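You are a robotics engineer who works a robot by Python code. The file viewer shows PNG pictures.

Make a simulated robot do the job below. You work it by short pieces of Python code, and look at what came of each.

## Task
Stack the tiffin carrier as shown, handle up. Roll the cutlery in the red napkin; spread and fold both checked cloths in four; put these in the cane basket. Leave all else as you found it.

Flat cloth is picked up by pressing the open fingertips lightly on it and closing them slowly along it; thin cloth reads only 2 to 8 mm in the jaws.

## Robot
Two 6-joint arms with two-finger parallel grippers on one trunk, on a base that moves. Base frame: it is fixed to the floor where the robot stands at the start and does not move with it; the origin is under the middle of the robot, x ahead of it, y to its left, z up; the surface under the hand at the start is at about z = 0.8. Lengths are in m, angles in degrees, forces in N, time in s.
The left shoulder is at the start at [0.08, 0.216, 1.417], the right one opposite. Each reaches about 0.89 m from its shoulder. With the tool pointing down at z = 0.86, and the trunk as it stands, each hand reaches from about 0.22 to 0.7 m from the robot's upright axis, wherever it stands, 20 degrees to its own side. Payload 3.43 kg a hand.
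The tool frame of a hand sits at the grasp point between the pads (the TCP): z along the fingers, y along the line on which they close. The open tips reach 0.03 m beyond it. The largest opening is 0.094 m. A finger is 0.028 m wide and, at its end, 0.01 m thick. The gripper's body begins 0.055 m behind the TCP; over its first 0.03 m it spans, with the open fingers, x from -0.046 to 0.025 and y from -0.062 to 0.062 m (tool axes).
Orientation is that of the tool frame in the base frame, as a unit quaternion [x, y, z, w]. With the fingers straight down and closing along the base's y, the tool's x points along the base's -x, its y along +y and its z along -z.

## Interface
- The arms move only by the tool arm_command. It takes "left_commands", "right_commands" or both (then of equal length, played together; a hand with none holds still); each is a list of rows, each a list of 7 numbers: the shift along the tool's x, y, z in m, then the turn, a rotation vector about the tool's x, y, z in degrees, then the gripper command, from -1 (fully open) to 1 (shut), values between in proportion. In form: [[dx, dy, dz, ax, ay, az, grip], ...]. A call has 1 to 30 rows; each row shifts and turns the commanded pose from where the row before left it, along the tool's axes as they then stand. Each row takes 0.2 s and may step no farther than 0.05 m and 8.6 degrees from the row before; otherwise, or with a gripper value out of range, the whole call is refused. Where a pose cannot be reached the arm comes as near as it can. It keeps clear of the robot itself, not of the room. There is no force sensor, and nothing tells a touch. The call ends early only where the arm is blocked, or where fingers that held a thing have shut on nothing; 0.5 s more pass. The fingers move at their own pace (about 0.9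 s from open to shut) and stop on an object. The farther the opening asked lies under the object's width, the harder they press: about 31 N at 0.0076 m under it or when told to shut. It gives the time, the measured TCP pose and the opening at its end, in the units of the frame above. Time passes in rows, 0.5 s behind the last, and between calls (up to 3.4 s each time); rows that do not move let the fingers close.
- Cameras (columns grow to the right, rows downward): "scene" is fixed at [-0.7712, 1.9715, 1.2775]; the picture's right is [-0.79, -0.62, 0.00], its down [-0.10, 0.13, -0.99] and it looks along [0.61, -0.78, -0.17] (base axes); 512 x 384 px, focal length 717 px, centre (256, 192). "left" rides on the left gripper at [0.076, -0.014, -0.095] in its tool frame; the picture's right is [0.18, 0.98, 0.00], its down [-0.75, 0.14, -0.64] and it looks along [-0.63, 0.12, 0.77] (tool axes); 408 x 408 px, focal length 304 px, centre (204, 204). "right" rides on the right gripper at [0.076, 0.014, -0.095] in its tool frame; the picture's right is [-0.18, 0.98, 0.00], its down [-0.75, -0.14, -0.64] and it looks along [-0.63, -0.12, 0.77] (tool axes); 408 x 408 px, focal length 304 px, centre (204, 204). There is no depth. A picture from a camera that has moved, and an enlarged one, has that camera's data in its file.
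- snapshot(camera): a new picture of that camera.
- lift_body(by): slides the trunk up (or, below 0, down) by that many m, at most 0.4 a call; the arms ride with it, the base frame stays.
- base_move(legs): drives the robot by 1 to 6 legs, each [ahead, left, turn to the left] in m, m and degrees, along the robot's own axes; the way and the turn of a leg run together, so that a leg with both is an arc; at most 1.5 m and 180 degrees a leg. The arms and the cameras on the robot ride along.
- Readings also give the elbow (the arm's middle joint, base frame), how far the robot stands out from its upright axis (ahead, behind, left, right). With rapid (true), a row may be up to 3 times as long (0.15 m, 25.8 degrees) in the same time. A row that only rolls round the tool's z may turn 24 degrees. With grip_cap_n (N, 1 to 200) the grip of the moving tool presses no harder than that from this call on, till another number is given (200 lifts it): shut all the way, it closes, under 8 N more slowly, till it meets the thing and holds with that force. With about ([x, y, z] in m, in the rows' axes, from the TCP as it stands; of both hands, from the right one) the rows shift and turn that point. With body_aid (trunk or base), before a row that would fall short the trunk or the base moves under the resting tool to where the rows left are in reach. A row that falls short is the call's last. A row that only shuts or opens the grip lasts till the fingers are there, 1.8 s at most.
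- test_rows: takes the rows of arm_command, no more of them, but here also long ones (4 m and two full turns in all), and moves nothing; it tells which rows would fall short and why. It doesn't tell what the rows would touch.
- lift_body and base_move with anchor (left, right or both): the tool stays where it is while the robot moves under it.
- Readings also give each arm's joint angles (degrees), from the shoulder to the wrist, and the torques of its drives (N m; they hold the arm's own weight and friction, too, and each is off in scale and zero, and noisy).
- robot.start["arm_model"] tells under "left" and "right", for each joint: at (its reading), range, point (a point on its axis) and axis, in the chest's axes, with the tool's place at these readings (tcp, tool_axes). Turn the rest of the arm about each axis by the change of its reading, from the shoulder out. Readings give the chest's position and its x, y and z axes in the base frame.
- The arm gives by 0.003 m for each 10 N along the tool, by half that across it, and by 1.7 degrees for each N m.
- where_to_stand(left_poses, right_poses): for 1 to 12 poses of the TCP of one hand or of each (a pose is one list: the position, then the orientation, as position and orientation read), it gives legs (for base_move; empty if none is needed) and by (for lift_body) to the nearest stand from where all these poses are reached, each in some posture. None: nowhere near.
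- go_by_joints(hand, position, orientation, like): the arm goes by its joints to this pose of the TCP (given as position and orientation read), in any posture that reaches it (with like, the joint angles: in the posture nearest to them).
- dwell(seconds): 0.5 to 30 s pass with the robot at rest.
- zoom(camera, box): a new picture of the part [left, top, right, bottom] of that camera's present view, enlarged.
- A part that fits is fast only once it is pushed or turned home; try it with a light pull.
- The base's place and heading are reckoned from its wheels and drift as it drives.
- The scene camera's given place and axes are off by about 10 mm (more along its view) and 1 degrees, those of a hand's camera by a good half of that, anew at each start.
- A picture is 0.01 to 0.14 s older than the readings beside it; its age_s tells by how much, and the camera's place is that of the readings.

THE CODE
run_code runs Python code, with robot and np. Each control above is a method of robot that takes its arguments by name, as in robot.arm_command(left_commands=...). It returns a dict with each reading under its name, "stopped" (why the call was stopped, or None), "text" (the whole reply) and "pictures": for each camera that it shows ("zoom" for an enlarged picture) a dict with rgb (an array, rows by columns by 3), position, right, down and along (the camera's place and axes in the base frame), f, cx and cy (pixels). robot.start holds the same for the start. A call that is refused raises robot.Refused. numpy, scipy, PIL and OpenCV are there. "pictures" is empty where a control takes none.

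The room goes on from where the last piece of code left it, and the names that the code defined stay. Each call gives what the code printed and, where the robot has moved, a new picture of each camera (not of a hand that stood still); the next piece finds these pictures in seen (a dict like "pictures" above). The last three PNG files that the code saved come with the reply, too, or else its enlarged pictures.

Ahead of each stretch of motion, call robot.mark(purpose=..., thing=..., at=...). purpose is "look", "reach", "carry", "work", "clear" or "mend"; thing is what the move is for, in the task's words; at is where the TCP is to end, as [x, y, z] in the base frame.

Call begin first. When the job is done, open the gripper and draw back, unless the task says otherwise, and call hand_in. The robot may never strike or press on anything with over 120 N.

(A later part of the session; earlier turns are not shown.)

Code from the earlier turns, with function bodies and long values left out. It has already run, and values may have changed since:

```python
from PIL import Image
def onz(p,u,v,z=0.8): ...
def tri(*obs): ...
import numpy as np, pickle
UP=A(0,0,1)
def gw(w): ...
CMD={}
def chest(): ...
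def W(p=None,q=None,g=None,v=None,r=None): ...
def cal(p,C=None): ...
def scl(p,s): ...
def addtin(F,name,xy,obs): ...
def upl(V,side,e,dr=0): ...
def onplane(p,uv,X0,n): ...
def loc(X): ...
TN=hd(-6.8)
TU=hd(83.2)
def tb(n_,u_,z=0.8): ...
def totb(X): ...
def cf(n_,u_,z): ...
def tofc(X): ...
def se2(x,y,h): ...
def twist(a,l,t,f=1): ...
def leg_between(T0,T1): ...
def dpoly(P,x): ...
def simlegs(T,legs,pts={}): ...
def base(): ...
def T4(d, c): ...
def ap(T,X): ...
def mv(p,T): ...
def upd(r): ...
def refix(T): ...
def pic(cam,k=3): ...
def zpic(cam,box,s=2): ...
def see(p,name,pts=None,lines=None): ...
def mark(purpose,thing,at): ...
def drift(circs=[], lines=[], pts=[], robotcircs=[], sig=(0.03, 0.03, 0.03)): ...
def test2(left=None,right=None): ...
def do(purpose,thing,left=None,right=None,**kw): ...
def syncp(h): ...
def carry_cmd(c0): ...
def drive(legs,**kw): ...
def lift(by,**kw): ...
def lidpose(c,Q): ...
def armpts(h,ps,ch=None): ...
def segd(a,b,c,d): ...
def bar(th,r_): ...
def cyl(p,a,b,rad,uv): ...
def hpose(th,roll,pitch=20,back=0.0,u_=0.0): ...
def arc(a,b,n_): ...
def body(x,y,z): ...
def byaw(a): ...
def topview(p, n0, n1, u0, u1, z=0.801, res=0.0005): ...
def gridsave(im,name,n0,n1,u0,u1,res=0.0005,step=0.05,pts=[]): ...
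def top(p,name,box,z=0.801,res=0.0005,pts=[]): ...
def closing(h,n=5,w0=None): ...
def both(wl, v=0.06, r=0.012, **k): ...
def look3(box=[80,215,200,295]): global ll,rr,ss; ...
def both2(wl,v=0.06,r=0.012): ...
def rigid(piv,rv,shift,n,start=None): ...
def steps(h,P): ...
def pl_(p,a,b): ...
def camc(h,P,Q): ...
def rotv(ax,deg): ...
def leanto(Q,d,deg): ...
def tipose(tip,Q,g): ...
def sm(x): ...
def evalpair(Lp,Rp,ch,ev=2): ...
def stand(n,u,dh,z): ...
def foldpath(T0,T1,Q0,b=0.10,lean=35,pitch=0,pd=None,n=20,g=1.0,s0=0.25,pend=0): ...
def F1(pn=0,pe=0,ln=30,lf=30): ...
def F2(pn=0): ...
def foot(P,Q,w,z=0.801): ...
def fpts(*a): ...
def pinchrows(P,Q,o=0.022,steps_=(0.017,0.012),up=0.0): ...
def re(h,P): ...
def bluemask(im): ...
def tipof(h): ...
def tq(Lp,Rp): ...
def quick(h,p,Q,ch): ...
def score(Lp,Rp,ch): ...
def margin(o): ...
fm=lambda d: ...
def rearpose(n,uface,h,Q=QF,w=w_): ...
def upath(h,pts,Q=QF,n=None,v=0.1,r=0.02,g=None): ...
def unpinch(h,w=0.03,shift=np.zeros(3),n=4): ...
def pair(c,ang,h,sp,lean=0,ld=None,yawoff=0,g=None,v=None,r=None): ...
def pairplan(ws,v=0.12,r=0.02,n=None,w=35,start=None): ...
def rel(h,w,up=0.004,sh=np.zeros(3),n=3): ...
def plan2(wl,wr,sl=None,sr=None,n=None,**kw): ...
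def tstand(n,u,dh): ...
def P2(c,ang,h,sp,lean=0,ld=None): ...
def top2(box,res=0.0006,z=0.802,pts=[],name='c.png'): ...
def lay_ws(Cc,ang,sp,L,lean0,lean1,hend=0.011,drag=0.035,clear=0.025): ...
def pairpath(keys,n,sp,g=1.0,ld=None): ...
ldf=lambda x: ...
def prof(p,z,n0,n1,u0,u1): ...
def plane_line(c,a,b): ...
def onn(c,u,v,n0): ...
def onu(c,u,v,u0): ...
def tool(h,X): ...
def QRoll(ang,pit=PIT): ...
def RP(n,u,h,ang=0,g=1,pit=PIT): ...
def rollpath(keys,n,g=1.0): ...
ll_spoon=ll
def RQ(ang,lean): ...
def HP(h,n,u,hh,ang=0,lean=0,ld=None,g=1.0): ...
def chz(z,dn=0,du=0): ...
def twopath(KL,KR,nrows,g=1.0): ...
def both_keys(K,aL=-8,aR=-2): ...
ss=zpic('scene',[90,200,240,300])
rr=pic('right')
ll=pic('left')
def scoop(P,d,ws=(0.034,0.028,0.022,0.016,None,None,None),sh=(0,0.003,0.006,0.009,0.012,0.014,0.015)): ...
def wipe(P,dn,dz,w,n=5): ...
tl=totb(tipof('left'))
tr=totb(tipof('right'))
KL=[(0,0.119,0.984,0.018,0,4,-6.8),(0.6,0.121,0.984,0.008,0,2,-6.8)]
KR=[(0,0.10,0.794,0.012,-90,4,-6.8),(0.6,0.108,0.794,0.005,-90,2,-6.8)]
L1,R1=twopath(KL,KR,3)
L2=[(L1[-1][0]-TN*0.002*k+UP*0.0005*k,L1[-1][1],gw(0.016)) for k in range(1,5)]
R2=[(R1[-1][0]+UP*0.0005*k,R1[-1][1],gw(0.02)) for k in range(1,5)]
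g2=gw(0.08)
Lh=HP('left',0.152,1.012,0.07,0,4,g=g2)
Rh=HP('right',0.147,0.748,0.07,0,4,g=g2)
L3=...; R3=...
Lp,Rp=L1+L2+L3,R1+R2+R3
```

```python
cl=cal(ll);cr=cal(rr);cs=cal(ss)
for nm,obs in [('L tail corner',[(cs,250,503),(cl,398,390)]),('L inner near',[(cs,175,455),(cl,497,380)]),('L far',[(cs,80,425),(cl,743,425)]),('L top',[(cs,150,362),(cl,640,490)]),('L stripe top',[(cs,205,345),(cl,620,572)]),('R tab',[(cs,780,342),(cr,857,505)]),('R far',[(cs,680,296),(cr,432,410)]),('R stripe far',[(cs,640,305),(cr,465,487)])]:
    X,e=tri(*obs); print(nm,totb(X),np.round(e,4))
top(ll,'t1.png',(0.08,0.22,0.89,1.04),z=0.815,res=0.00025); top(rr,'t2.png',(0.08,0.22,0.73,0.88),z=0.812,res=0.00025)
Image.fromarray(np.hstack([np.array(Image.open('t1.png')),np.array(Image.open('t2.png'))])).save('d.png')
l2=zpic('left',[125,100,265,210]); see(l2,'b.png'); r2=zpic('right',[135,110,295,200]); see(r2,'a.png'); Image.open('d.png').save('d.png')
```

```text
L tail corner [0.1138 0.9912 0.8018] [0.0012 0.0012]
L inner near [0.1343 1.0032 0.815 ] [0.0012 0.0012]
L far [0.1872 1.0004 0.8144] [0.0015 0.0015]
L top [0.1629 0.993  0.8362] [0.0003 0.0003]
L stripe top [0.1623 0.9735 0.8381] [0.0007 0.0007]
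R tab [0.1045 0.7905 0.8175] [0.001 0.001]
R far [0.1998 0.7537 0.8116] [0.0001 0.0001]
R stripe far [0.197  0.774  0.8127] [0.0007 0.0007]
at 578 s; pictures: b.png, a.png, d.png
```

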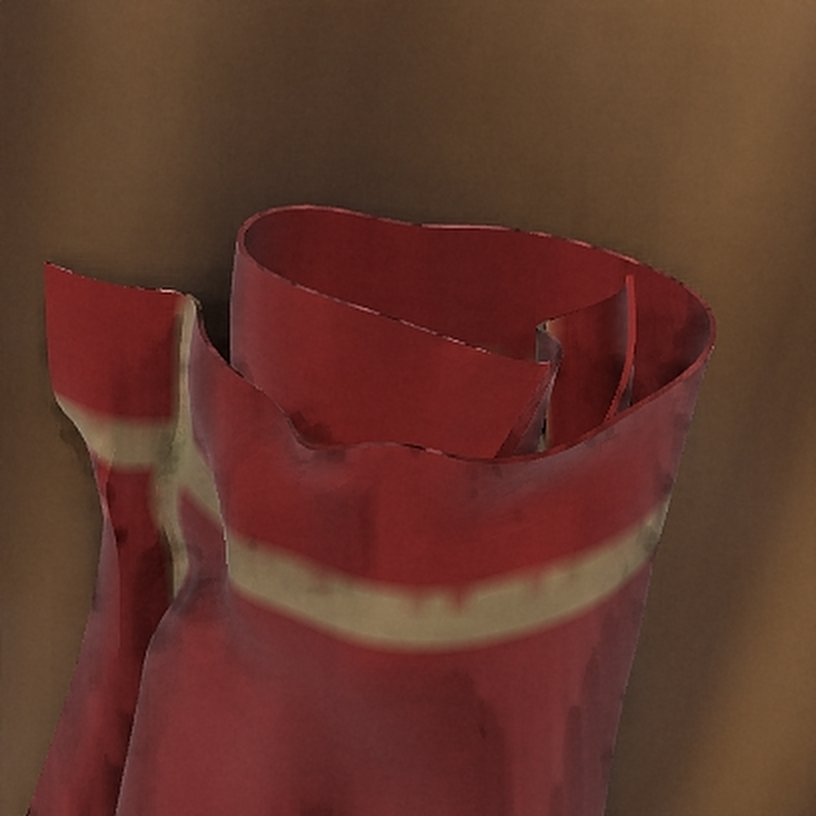

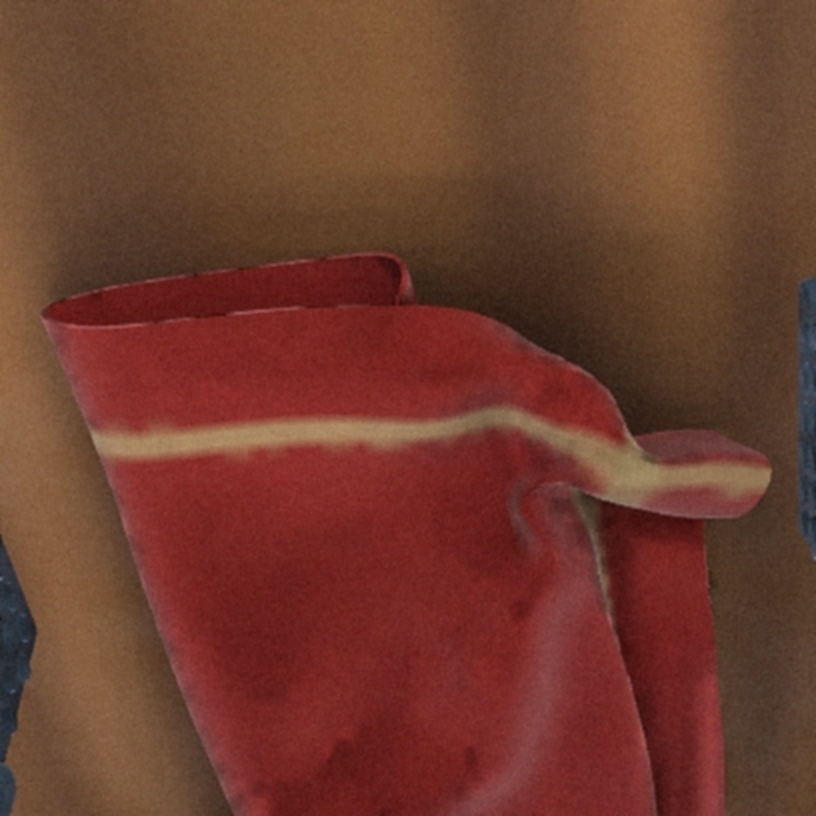

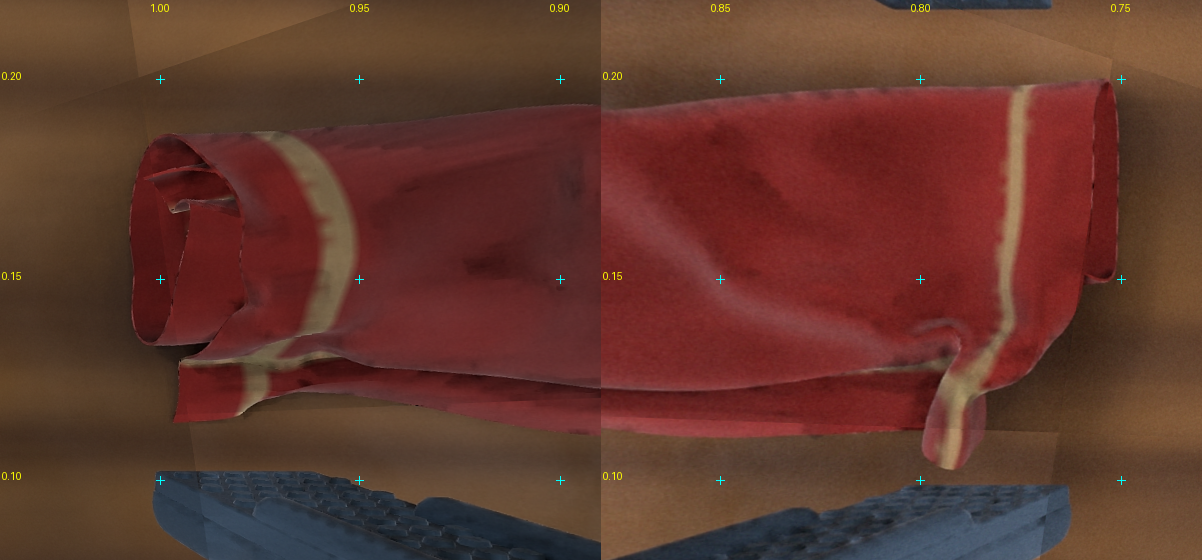

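```python
g3=gw(0.088)
Ld=HP('left',0.152,0.9945,0.0018,0,0,g=g3); Rd=HP('right',0.161,0.7635,0.0015,0,0,g=g3)
Lp,Rp=plan2([W(Ld[0]+UP*0.04+TU*0.003,Ld[1],g3),W(*Ld,v=0.07)],[W(Rd[0]+UP*0.04-TU*0.003,Rd[1],g3),W(*Rd,v=0.07)],v=0.12,r=0.015)
ws=[0.078,0.068,0.058,0.048,0.038,0.03,0.022,0.016]
Lc=[(Ld[0]+TN*0.0005*k,Ld[1],gw(w_)) for k,w_ in enumerate(ws,1)]; Rc=[(Rd[0]+UP*0.0001*(k%2),Rd[1],gw(w_)) for k,w_ in enumerate(ws,1)]
Lc+=[(Lc[-1][0],Ld[1],1.0)]*2; Rc+=[(Rd[0],Rd[1],1.0)]*2
print(evalpair(Lp,Rp,chest()))
do('reach','cutlery roll',left=Lp+Lc,right=Rp+Rc,grip_cap_n=10)
look3([110,215,230,290])
```

```text
({'left': (0.0, 0), 'right': (0.0, 0)}, 'arm gap 0.231 hand gap 0.231', 'q6min', [-107, -107], 'q4max', [121, 122], 'q4min', [109, 109])
t=595.9 stopped=None base=[0.232, 0.6929, -7.08] chest z=1.385
 left p=[0.5986 0.7561 0.8318] w=0.0071 off(mm)=[-0.5  0.2 -0. ] rot 0.2 q=[-21.3, -9.3, 0.0, 108.8, 0.2, -99.5, -68.3] tq=[-0.19, 4.92, -0.14, 7.29, 0.23, 0.24, 0.04]
 right p=[0.5775 0.5256 0.8321] w=0.0065 off(mm)=[ 0.8 -0.3  0.6] rot 0.4 q=[-18.0, -9.0, 0.0, 108.5, -0.2, -99.8, -72.4] tq=[-1.14, 6.91, -1.46, 7.77, 0.04, 0.16, -0.04]
at 596 s; pictures: scene, right, left, a.png, b.png, c.png
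```

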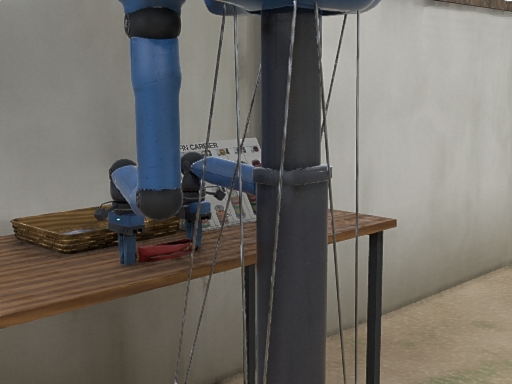

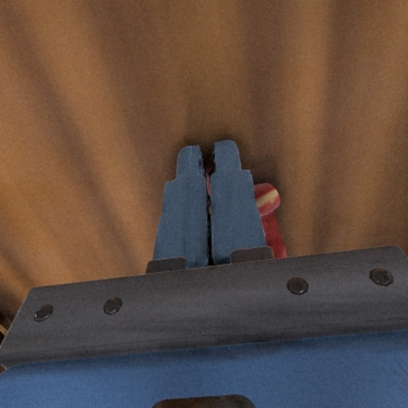

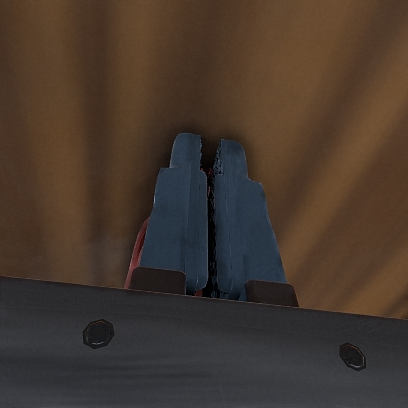

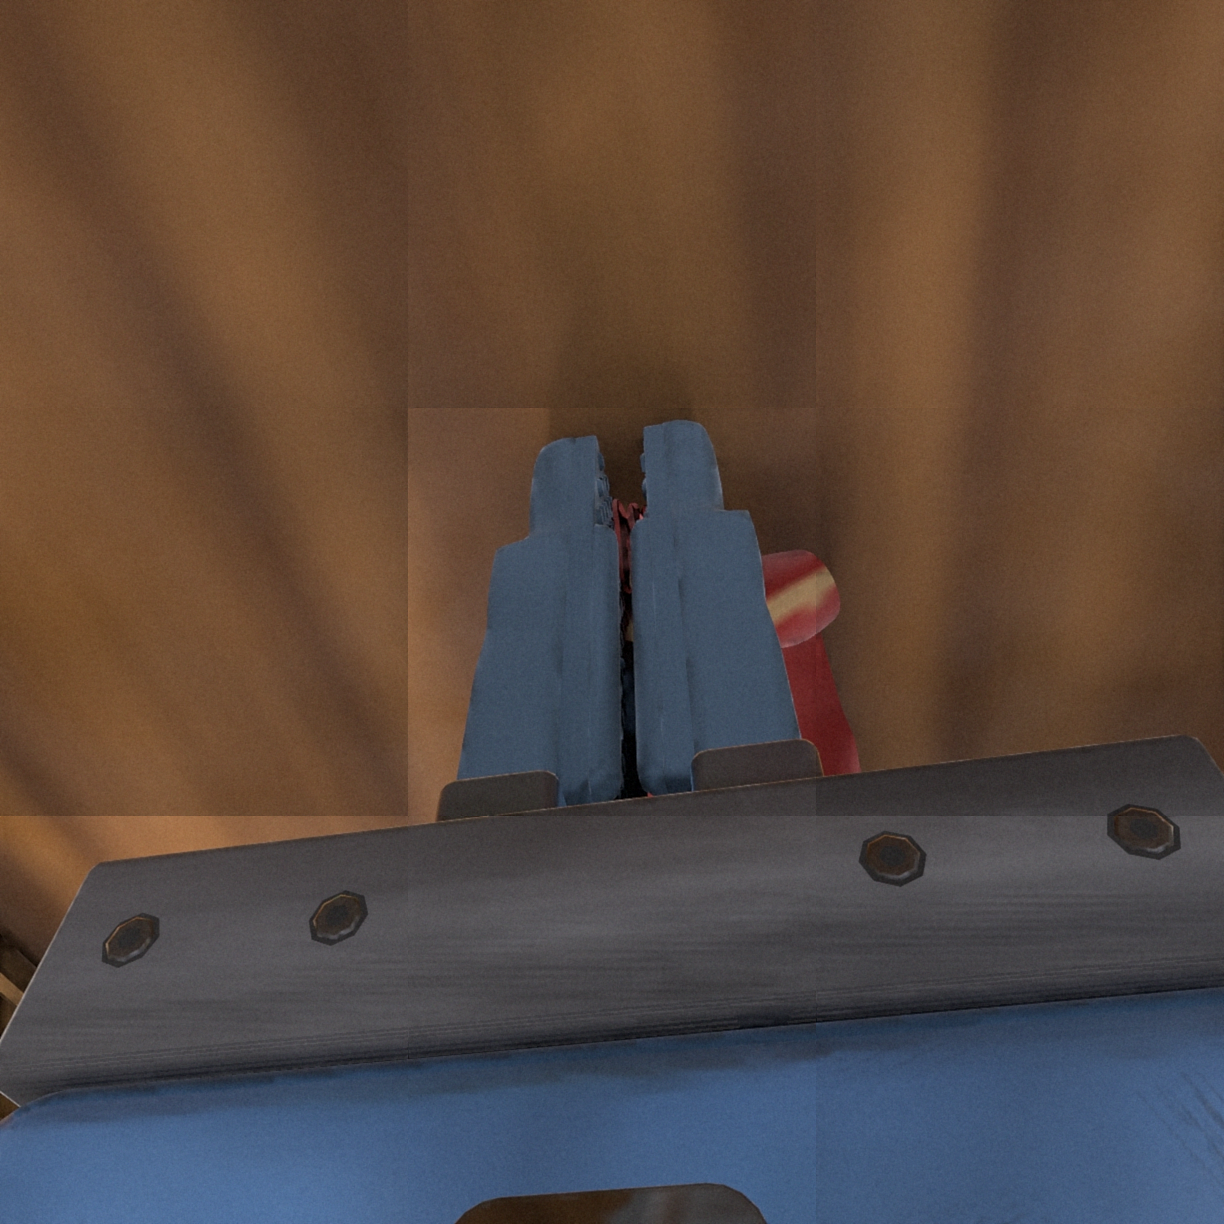

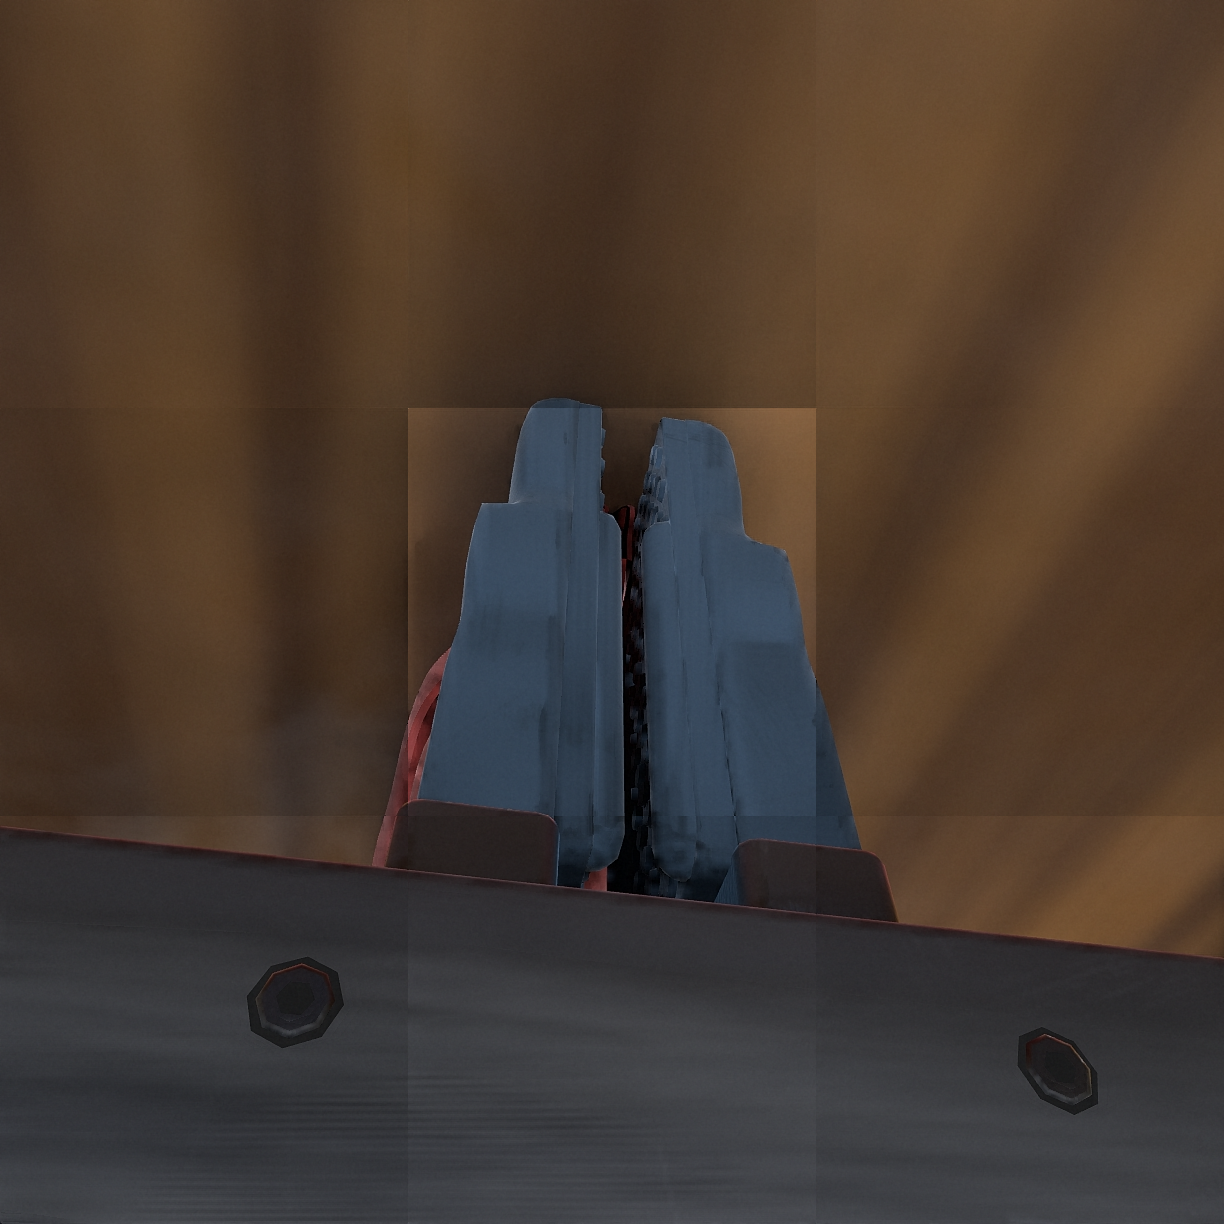

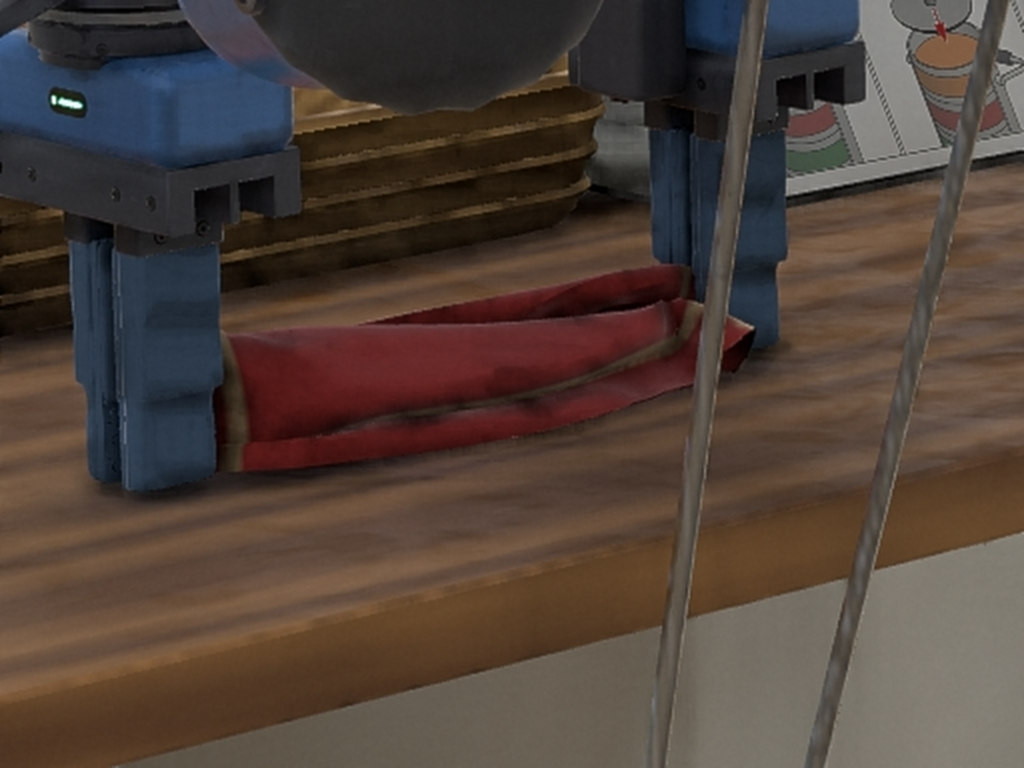

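```python
pl,Ql,_=CMD['left']; pr,Qr,_=CMD['right']
Lp=[(pl+UP*0.0002,Ql,1.0)]*2+[(pl+UP*z_-TU*d_,Ql,1.0) for z_,d_ in ((0.002,0.0005),(0.006,0.0012),(0.011,0.002),(0.016,0.0025),(0.02,0.0025),(0.022,0.0025))]
Rp=[(pr+UP*0.0002,Qr,1.0)]*2+[(pr+UP*z_+TU*d_,Qr,1.0) for z_,d_ in ((0.002,0.0005),(0.006,0.0012),(0.011,0.002),(0.016,0.0025),(0.02,0.0025),(0.022,0.0025))]
do('carry','cutlery roll',left=Lp,right=Rp,grip_cap_n=22)
look3([110,215,230,290])
```

```text
t=598.0 stopped=None base=[0.232, 0.6928, -7.08] chest z=1.385
 left p=[0.5987 0.754  0.8539] w=0.0071 off(mm)=[-0.1  0.6  0.1] rot 0.1 q=[-21.7, -8.9, 0.0, 112.4, 0.2, -103.5, -67.9] tq=[-0.04, 6.25, -0.32, 7.31, 0.62, 0.29, 0.0]
 right p=[0.5775 0.528  0.8531] w=0.0061 off(mm)=[ 0.5 -0.4 -0.4] rot 0.5 q=[-18.6, -8.6, 0.0, 112.0, -0.4, -103.6, -71.8] tq=[-1.26, 8.15, -0.16, 7.98, 0.51, 0.26, -0.1]
at 598 s; pictures: scene, right, left, a.png, b.png, c.png
```

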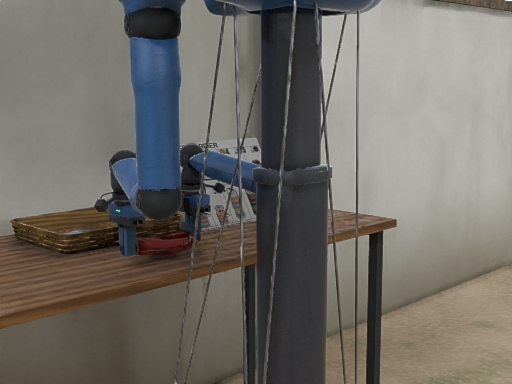

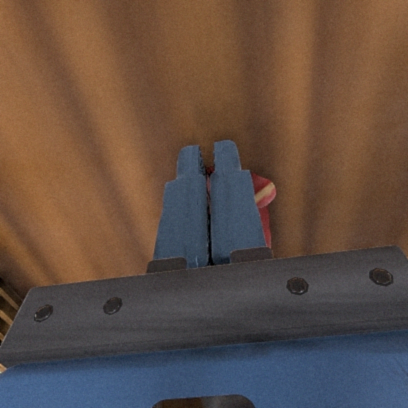

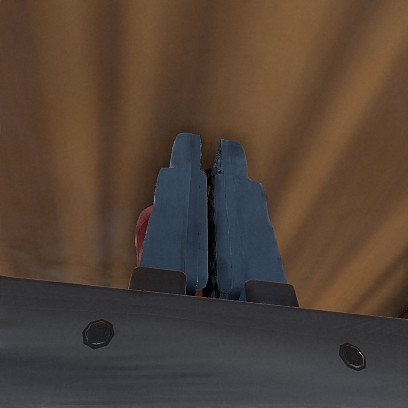

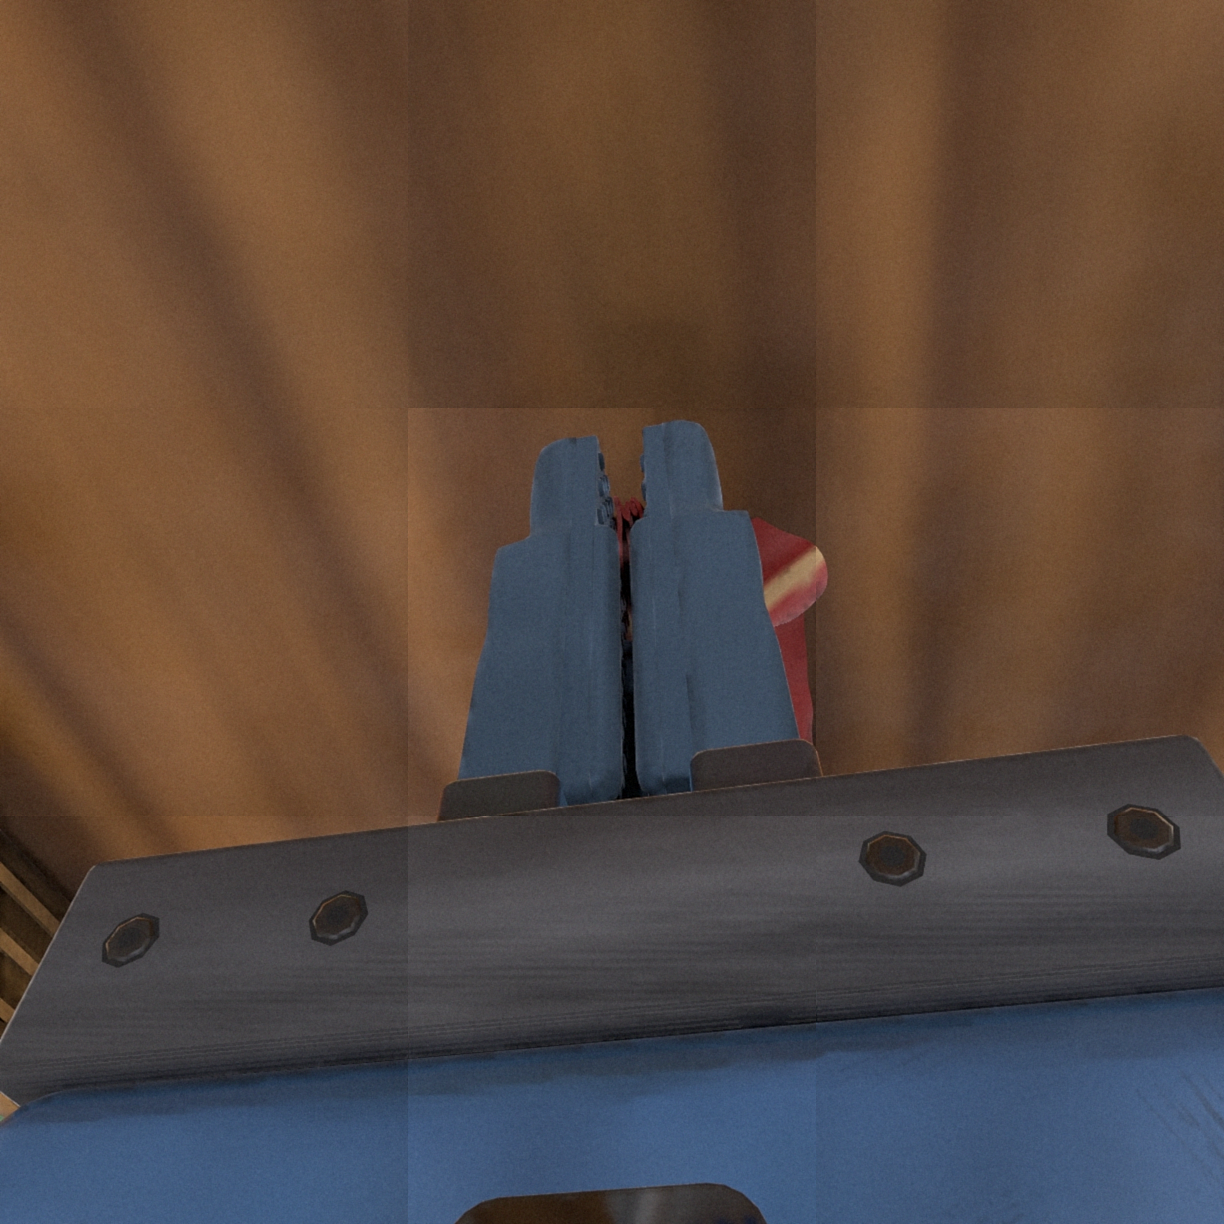

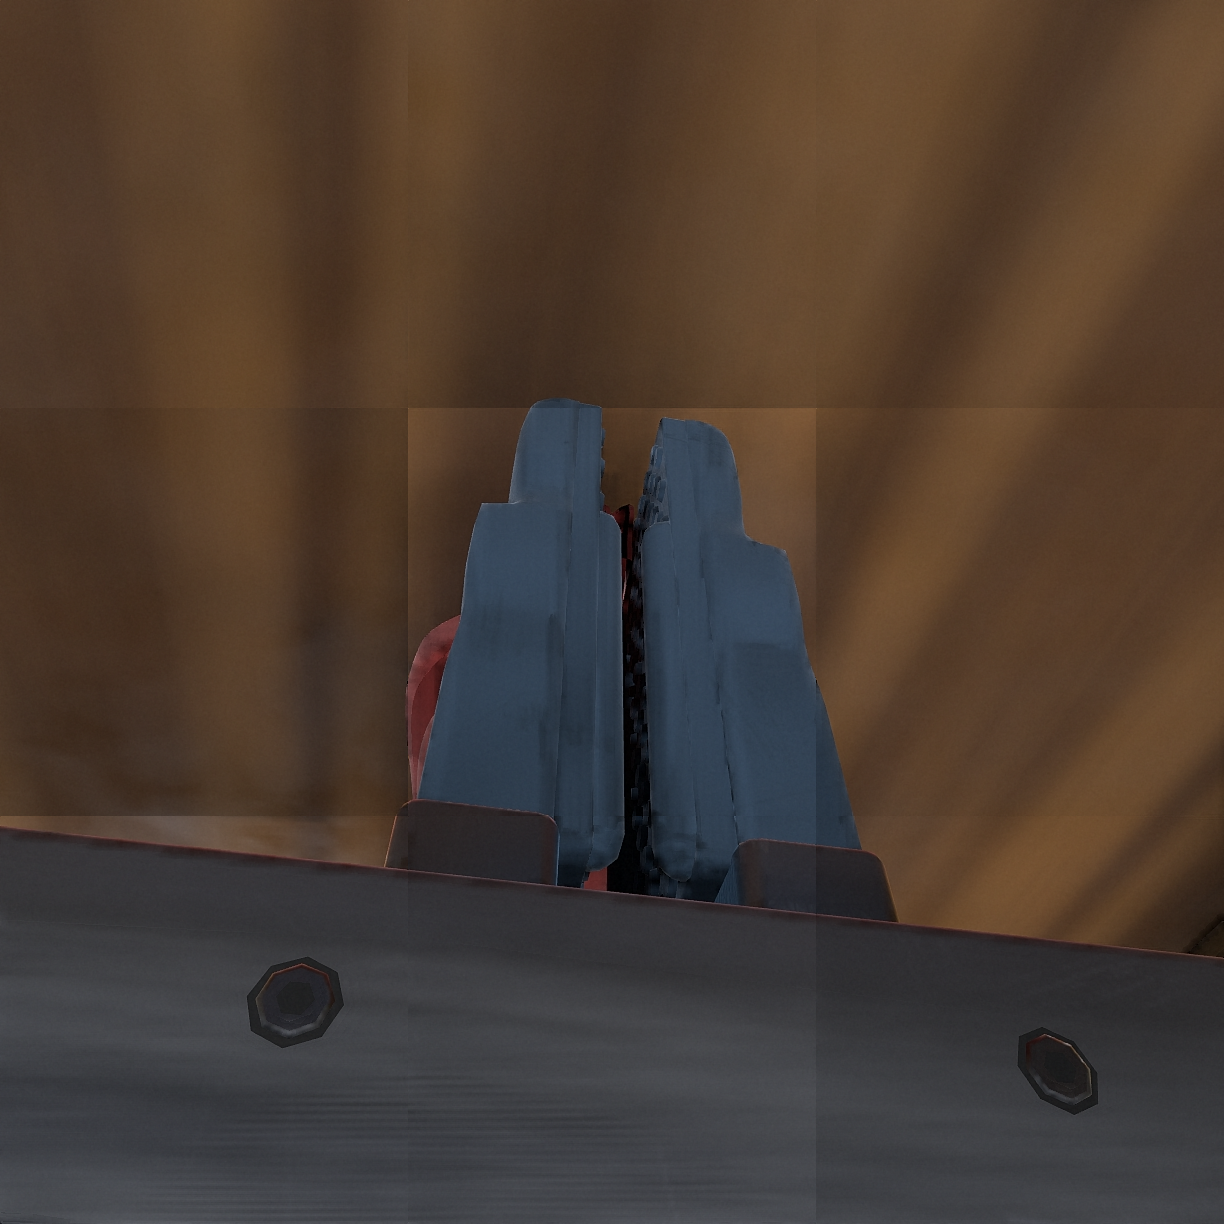

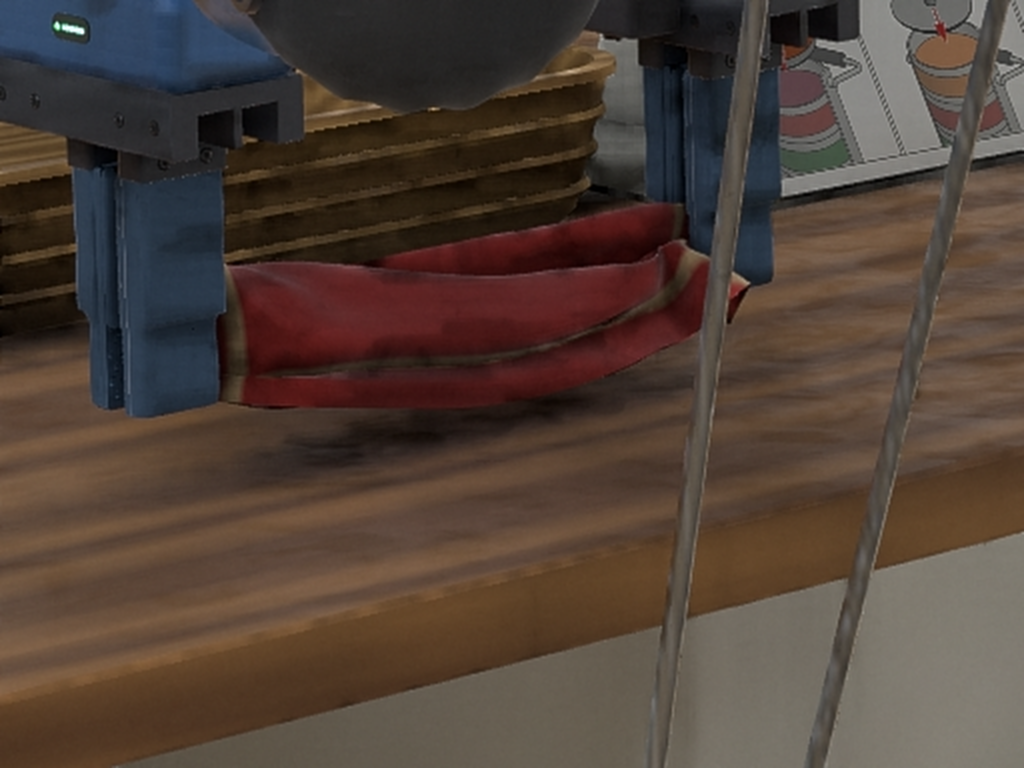

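```python
tl=totb(tipof('left')); tr=totb(tipof('right')); print(tl,tr)
def ck(t0,ang,hend):
    u=t0[1]; return [(0,t0[0],u,t0[2]-0.8,ang,0,-6.8),(1.2,0.195,u,0.068,ang,5,-6.8),(2.2,0.275,u,0.09,ang,10,-6.8),(3.3,0.375,u,0.089,ang,14,-6.8),(4.2,0.403,u,0.07,ang,16,-6.8),(4.8,0.404,u,hend,ang,16,-6.8)]
Lp,Rp=twopath(ck(tl,0,0.054),ck(tr,0,0.052),26)
print(steps('left',Lp),evalpair(Lp,Rp,chest()),tq(Lp,Rp))
do('carry','cutlery roll',left=Lp,right=Rp)
look3([40,180,190,280])
```

```text
[0.156  0.992  0.8238] [0.161  0.766  0.8235]
(np.float64(0.01907849246153015), np.float64(0.9740753448247738)) ({'left': (0.0, 6), 'right': (0.0, 0)}, 'arm gap 0.226 hand gap 0.226', 'q6min', [-107, -107], 'q4max', [116, 117], 'q4min', [82, 82]) (True, '')
t=603.8 stopped=None base=[0.232, 0.6929, -7.08] chest z=1.385
 left p=[0.837  0.7258 0.8827] w=0.0071 off(mm)=[ 0.1  0.8 -0.1] rot 0.2 q=[-13.3, 19.0, 0.0, 82.2, -3.7, -85.5, -76.4] tq=[-0.77, 14.15, -0.25, 7.94, 0.28, 0.51, 0.02]
 right p=[0.8101 0.5005 0.8798] w=0.0061 off(mm)=[-0.  -0.1 -1. ] rot 0.6 q=[-11.8, 19.1, 0.0, 81.6, -3.3, -85.5, -78.7] tq=[-0.62, 17.04, -0.91, 8.45, 0.21, 0.4, -0.18]
at 604 s; pictures: scene, right, left, a.png, b.png, c.png
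```

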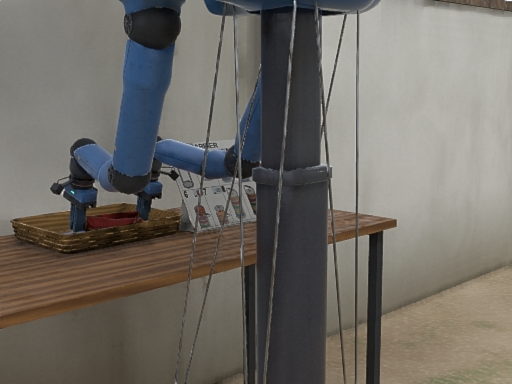

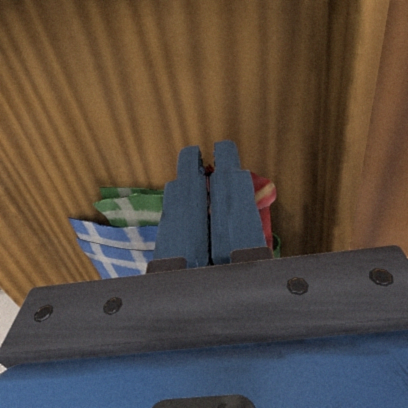

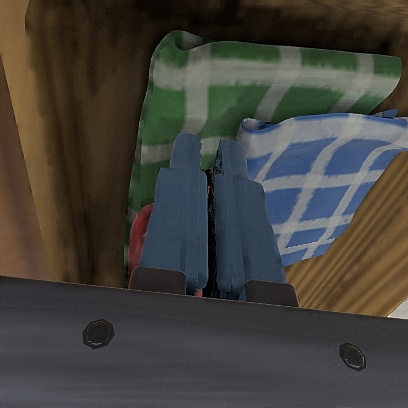

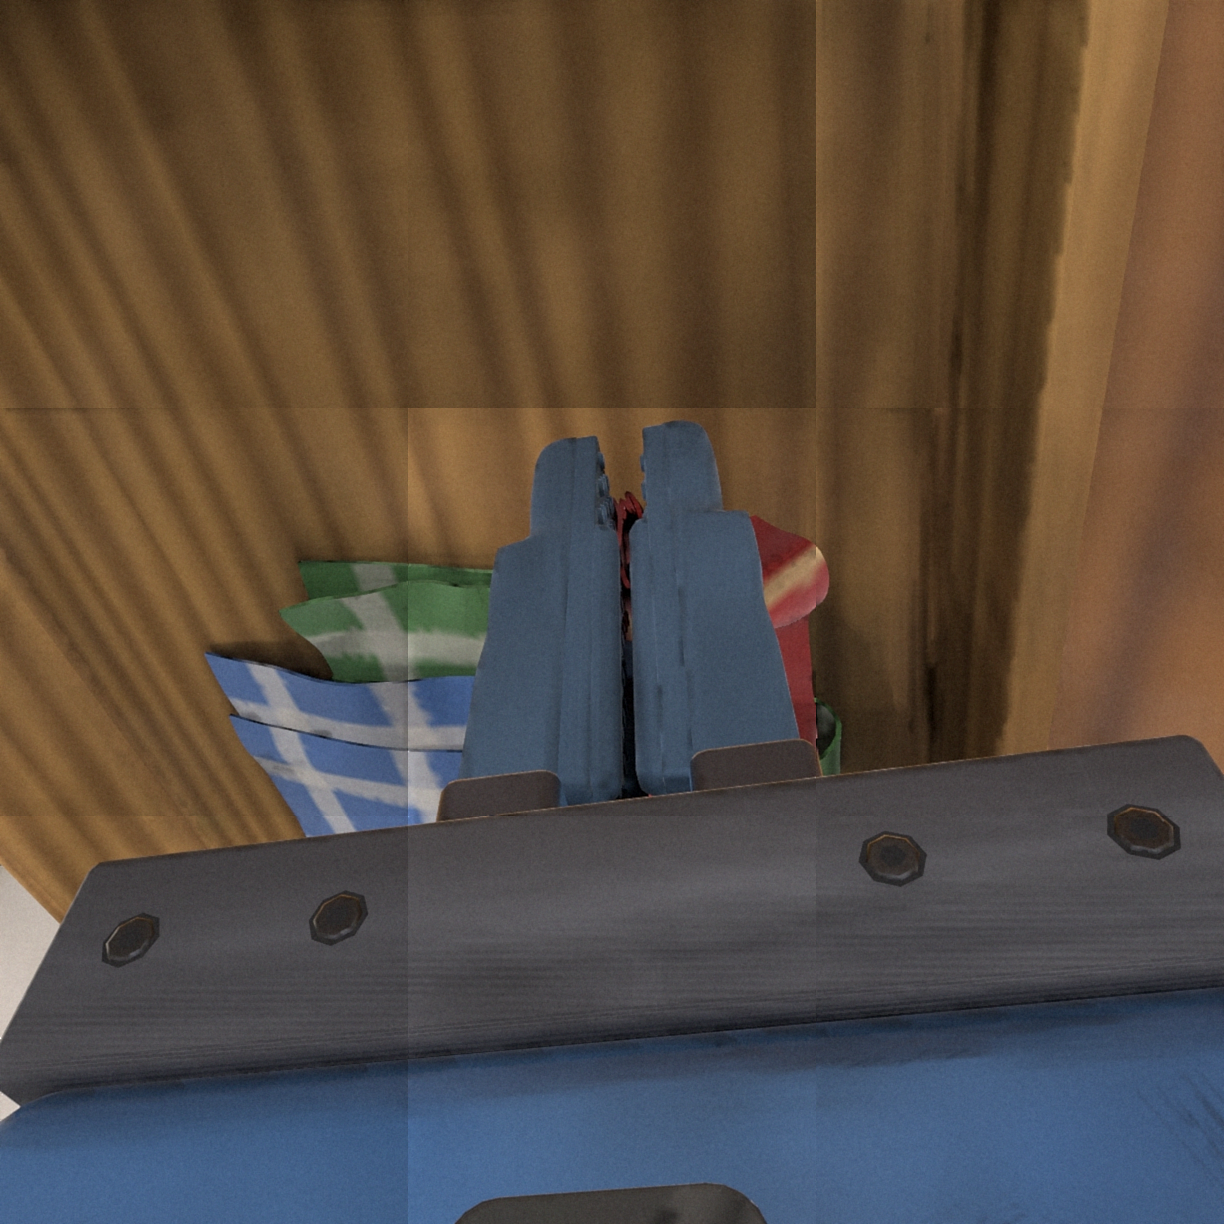

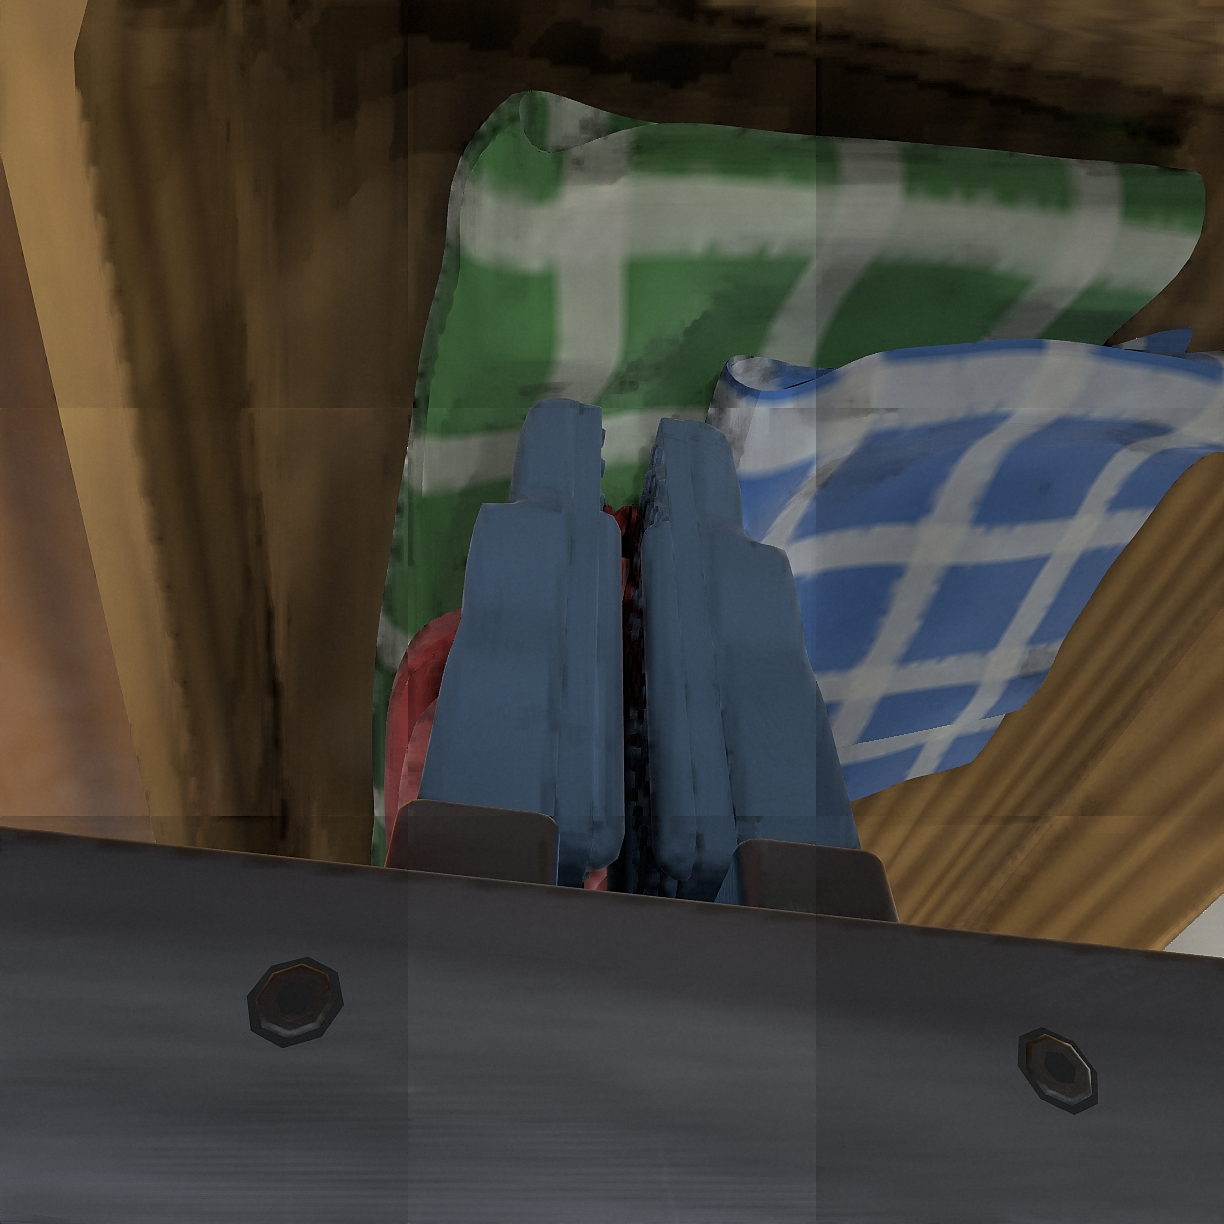

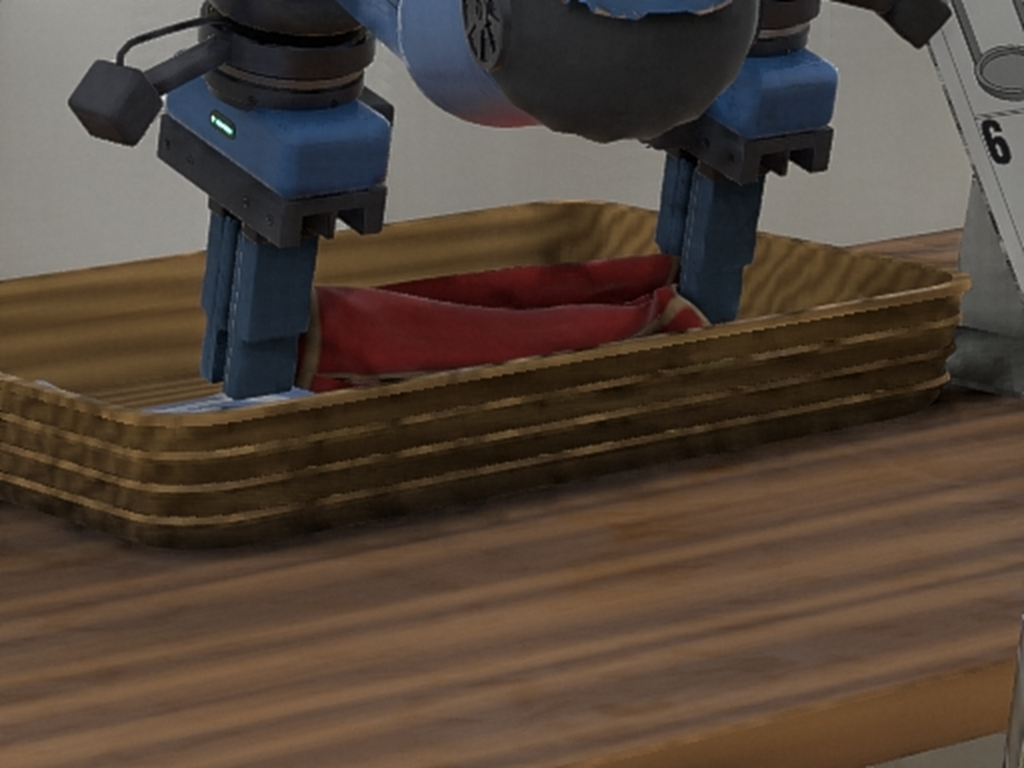

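```python
cl=cal(ll);cr=cal(rr)
print('rim inner L',totb(onz(cl,110,300,0.858)),totb(onz(cl,150,800,0.858)),'R',totb(onz(cr,1050,350,0.858)),totb(onz(cr,1005,730,0.858)))
print('floor edge L',totb(onz(cl,285,820,0.808)),'R',totb(onz(cr,935,720,0.808)))
for z in (0.82,0.83): print(z,'green front',totb(onz(cl,420,380,z)),totb(onz(cl,373,750,z)),'blue front',totb(onz(cl,725,375,z+0.008)))
cb=cal(ll_spoon)
print(ll_spoon['position'])
```

```text
rim inner L [0.3405 1.02   0.858 ] [0.3343 0.9362 0.858 ] R [0.3427 0.7392 0.858 ] [0.3422 0.8097 0.858 ]
floor edge L [0.3529 0.8615 0.808 ] R [0.352 0.86  0.808]
0.82 green front [0.3792 0.993  0.82  ] [0.3733 0.8997 0.82  ] blue front [0.4308 1.0004 0.828 ]
0.83 green front [0.3778 0.998  0.83  ] [0.3722 0.9113 0.83  ] blue front [0.4254 1.0052 0.838 ]
[0.7787 0.852  1.05  ]
at 604 s; pictures: none, as the robot has not moved
```

```python
KL=[(0,0.404,0.992,0.054,0,16,-6.8),(0.8,0.404,0.992,0.037,0,16,-6.8),(1.6,0.400,0.992,0.027,0,16,-6.8)]
KR=[(0,0.404,0.766,0.052,0,16,-6.8),(0.8,0.404,0.766,0.034,0,16,-6.8),(1.6,0.400,0.766,0.022,0,16,-6.8)]
L1,R1=twopath(KL,KR,8)
L2=[(L1[-1][0],L1[-1][1],gw(w_)) for w_ in (0.014,0.024)]; R2=[(R1[-1][0],R1[-1][1],gw(w_)) for w_ in (0.014,0.024)]
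do('carry','cutlery roll',left=L1+L2,right=R1+R2)
look3([40,180,190,280])
```

```text
t=606.7 stopped=None base=[0.232, 0.6929, -7.08] chest z=1.385
 left p=[0.833  0.7257 0.8561] w=0.0241 off(mm)=[0.1 0.2 0.3] rot 0.2 q=[-13.5, 18.2, 0.0, 78.6, -3.8, -81.1, -76.0] tq=[0.2, 13.8, -0.06, 7.62, 0.0, 0.47, 0.03]
 right p=[0.8064 0.5005 0.8507] w=0.0241 off(mm)=[ 0.3 -0.6 -0.1] rot 0.5 q=[-11.8, 18.3, 0.0, 77.6, -3.3, -80.6, -78.4] tq=[0.04, 15.59, -0.91, 7.69, -0.22, 0.41, -0.02]
at 607 s; pictures: scene, right, left, a.png, b.png, c.png
```

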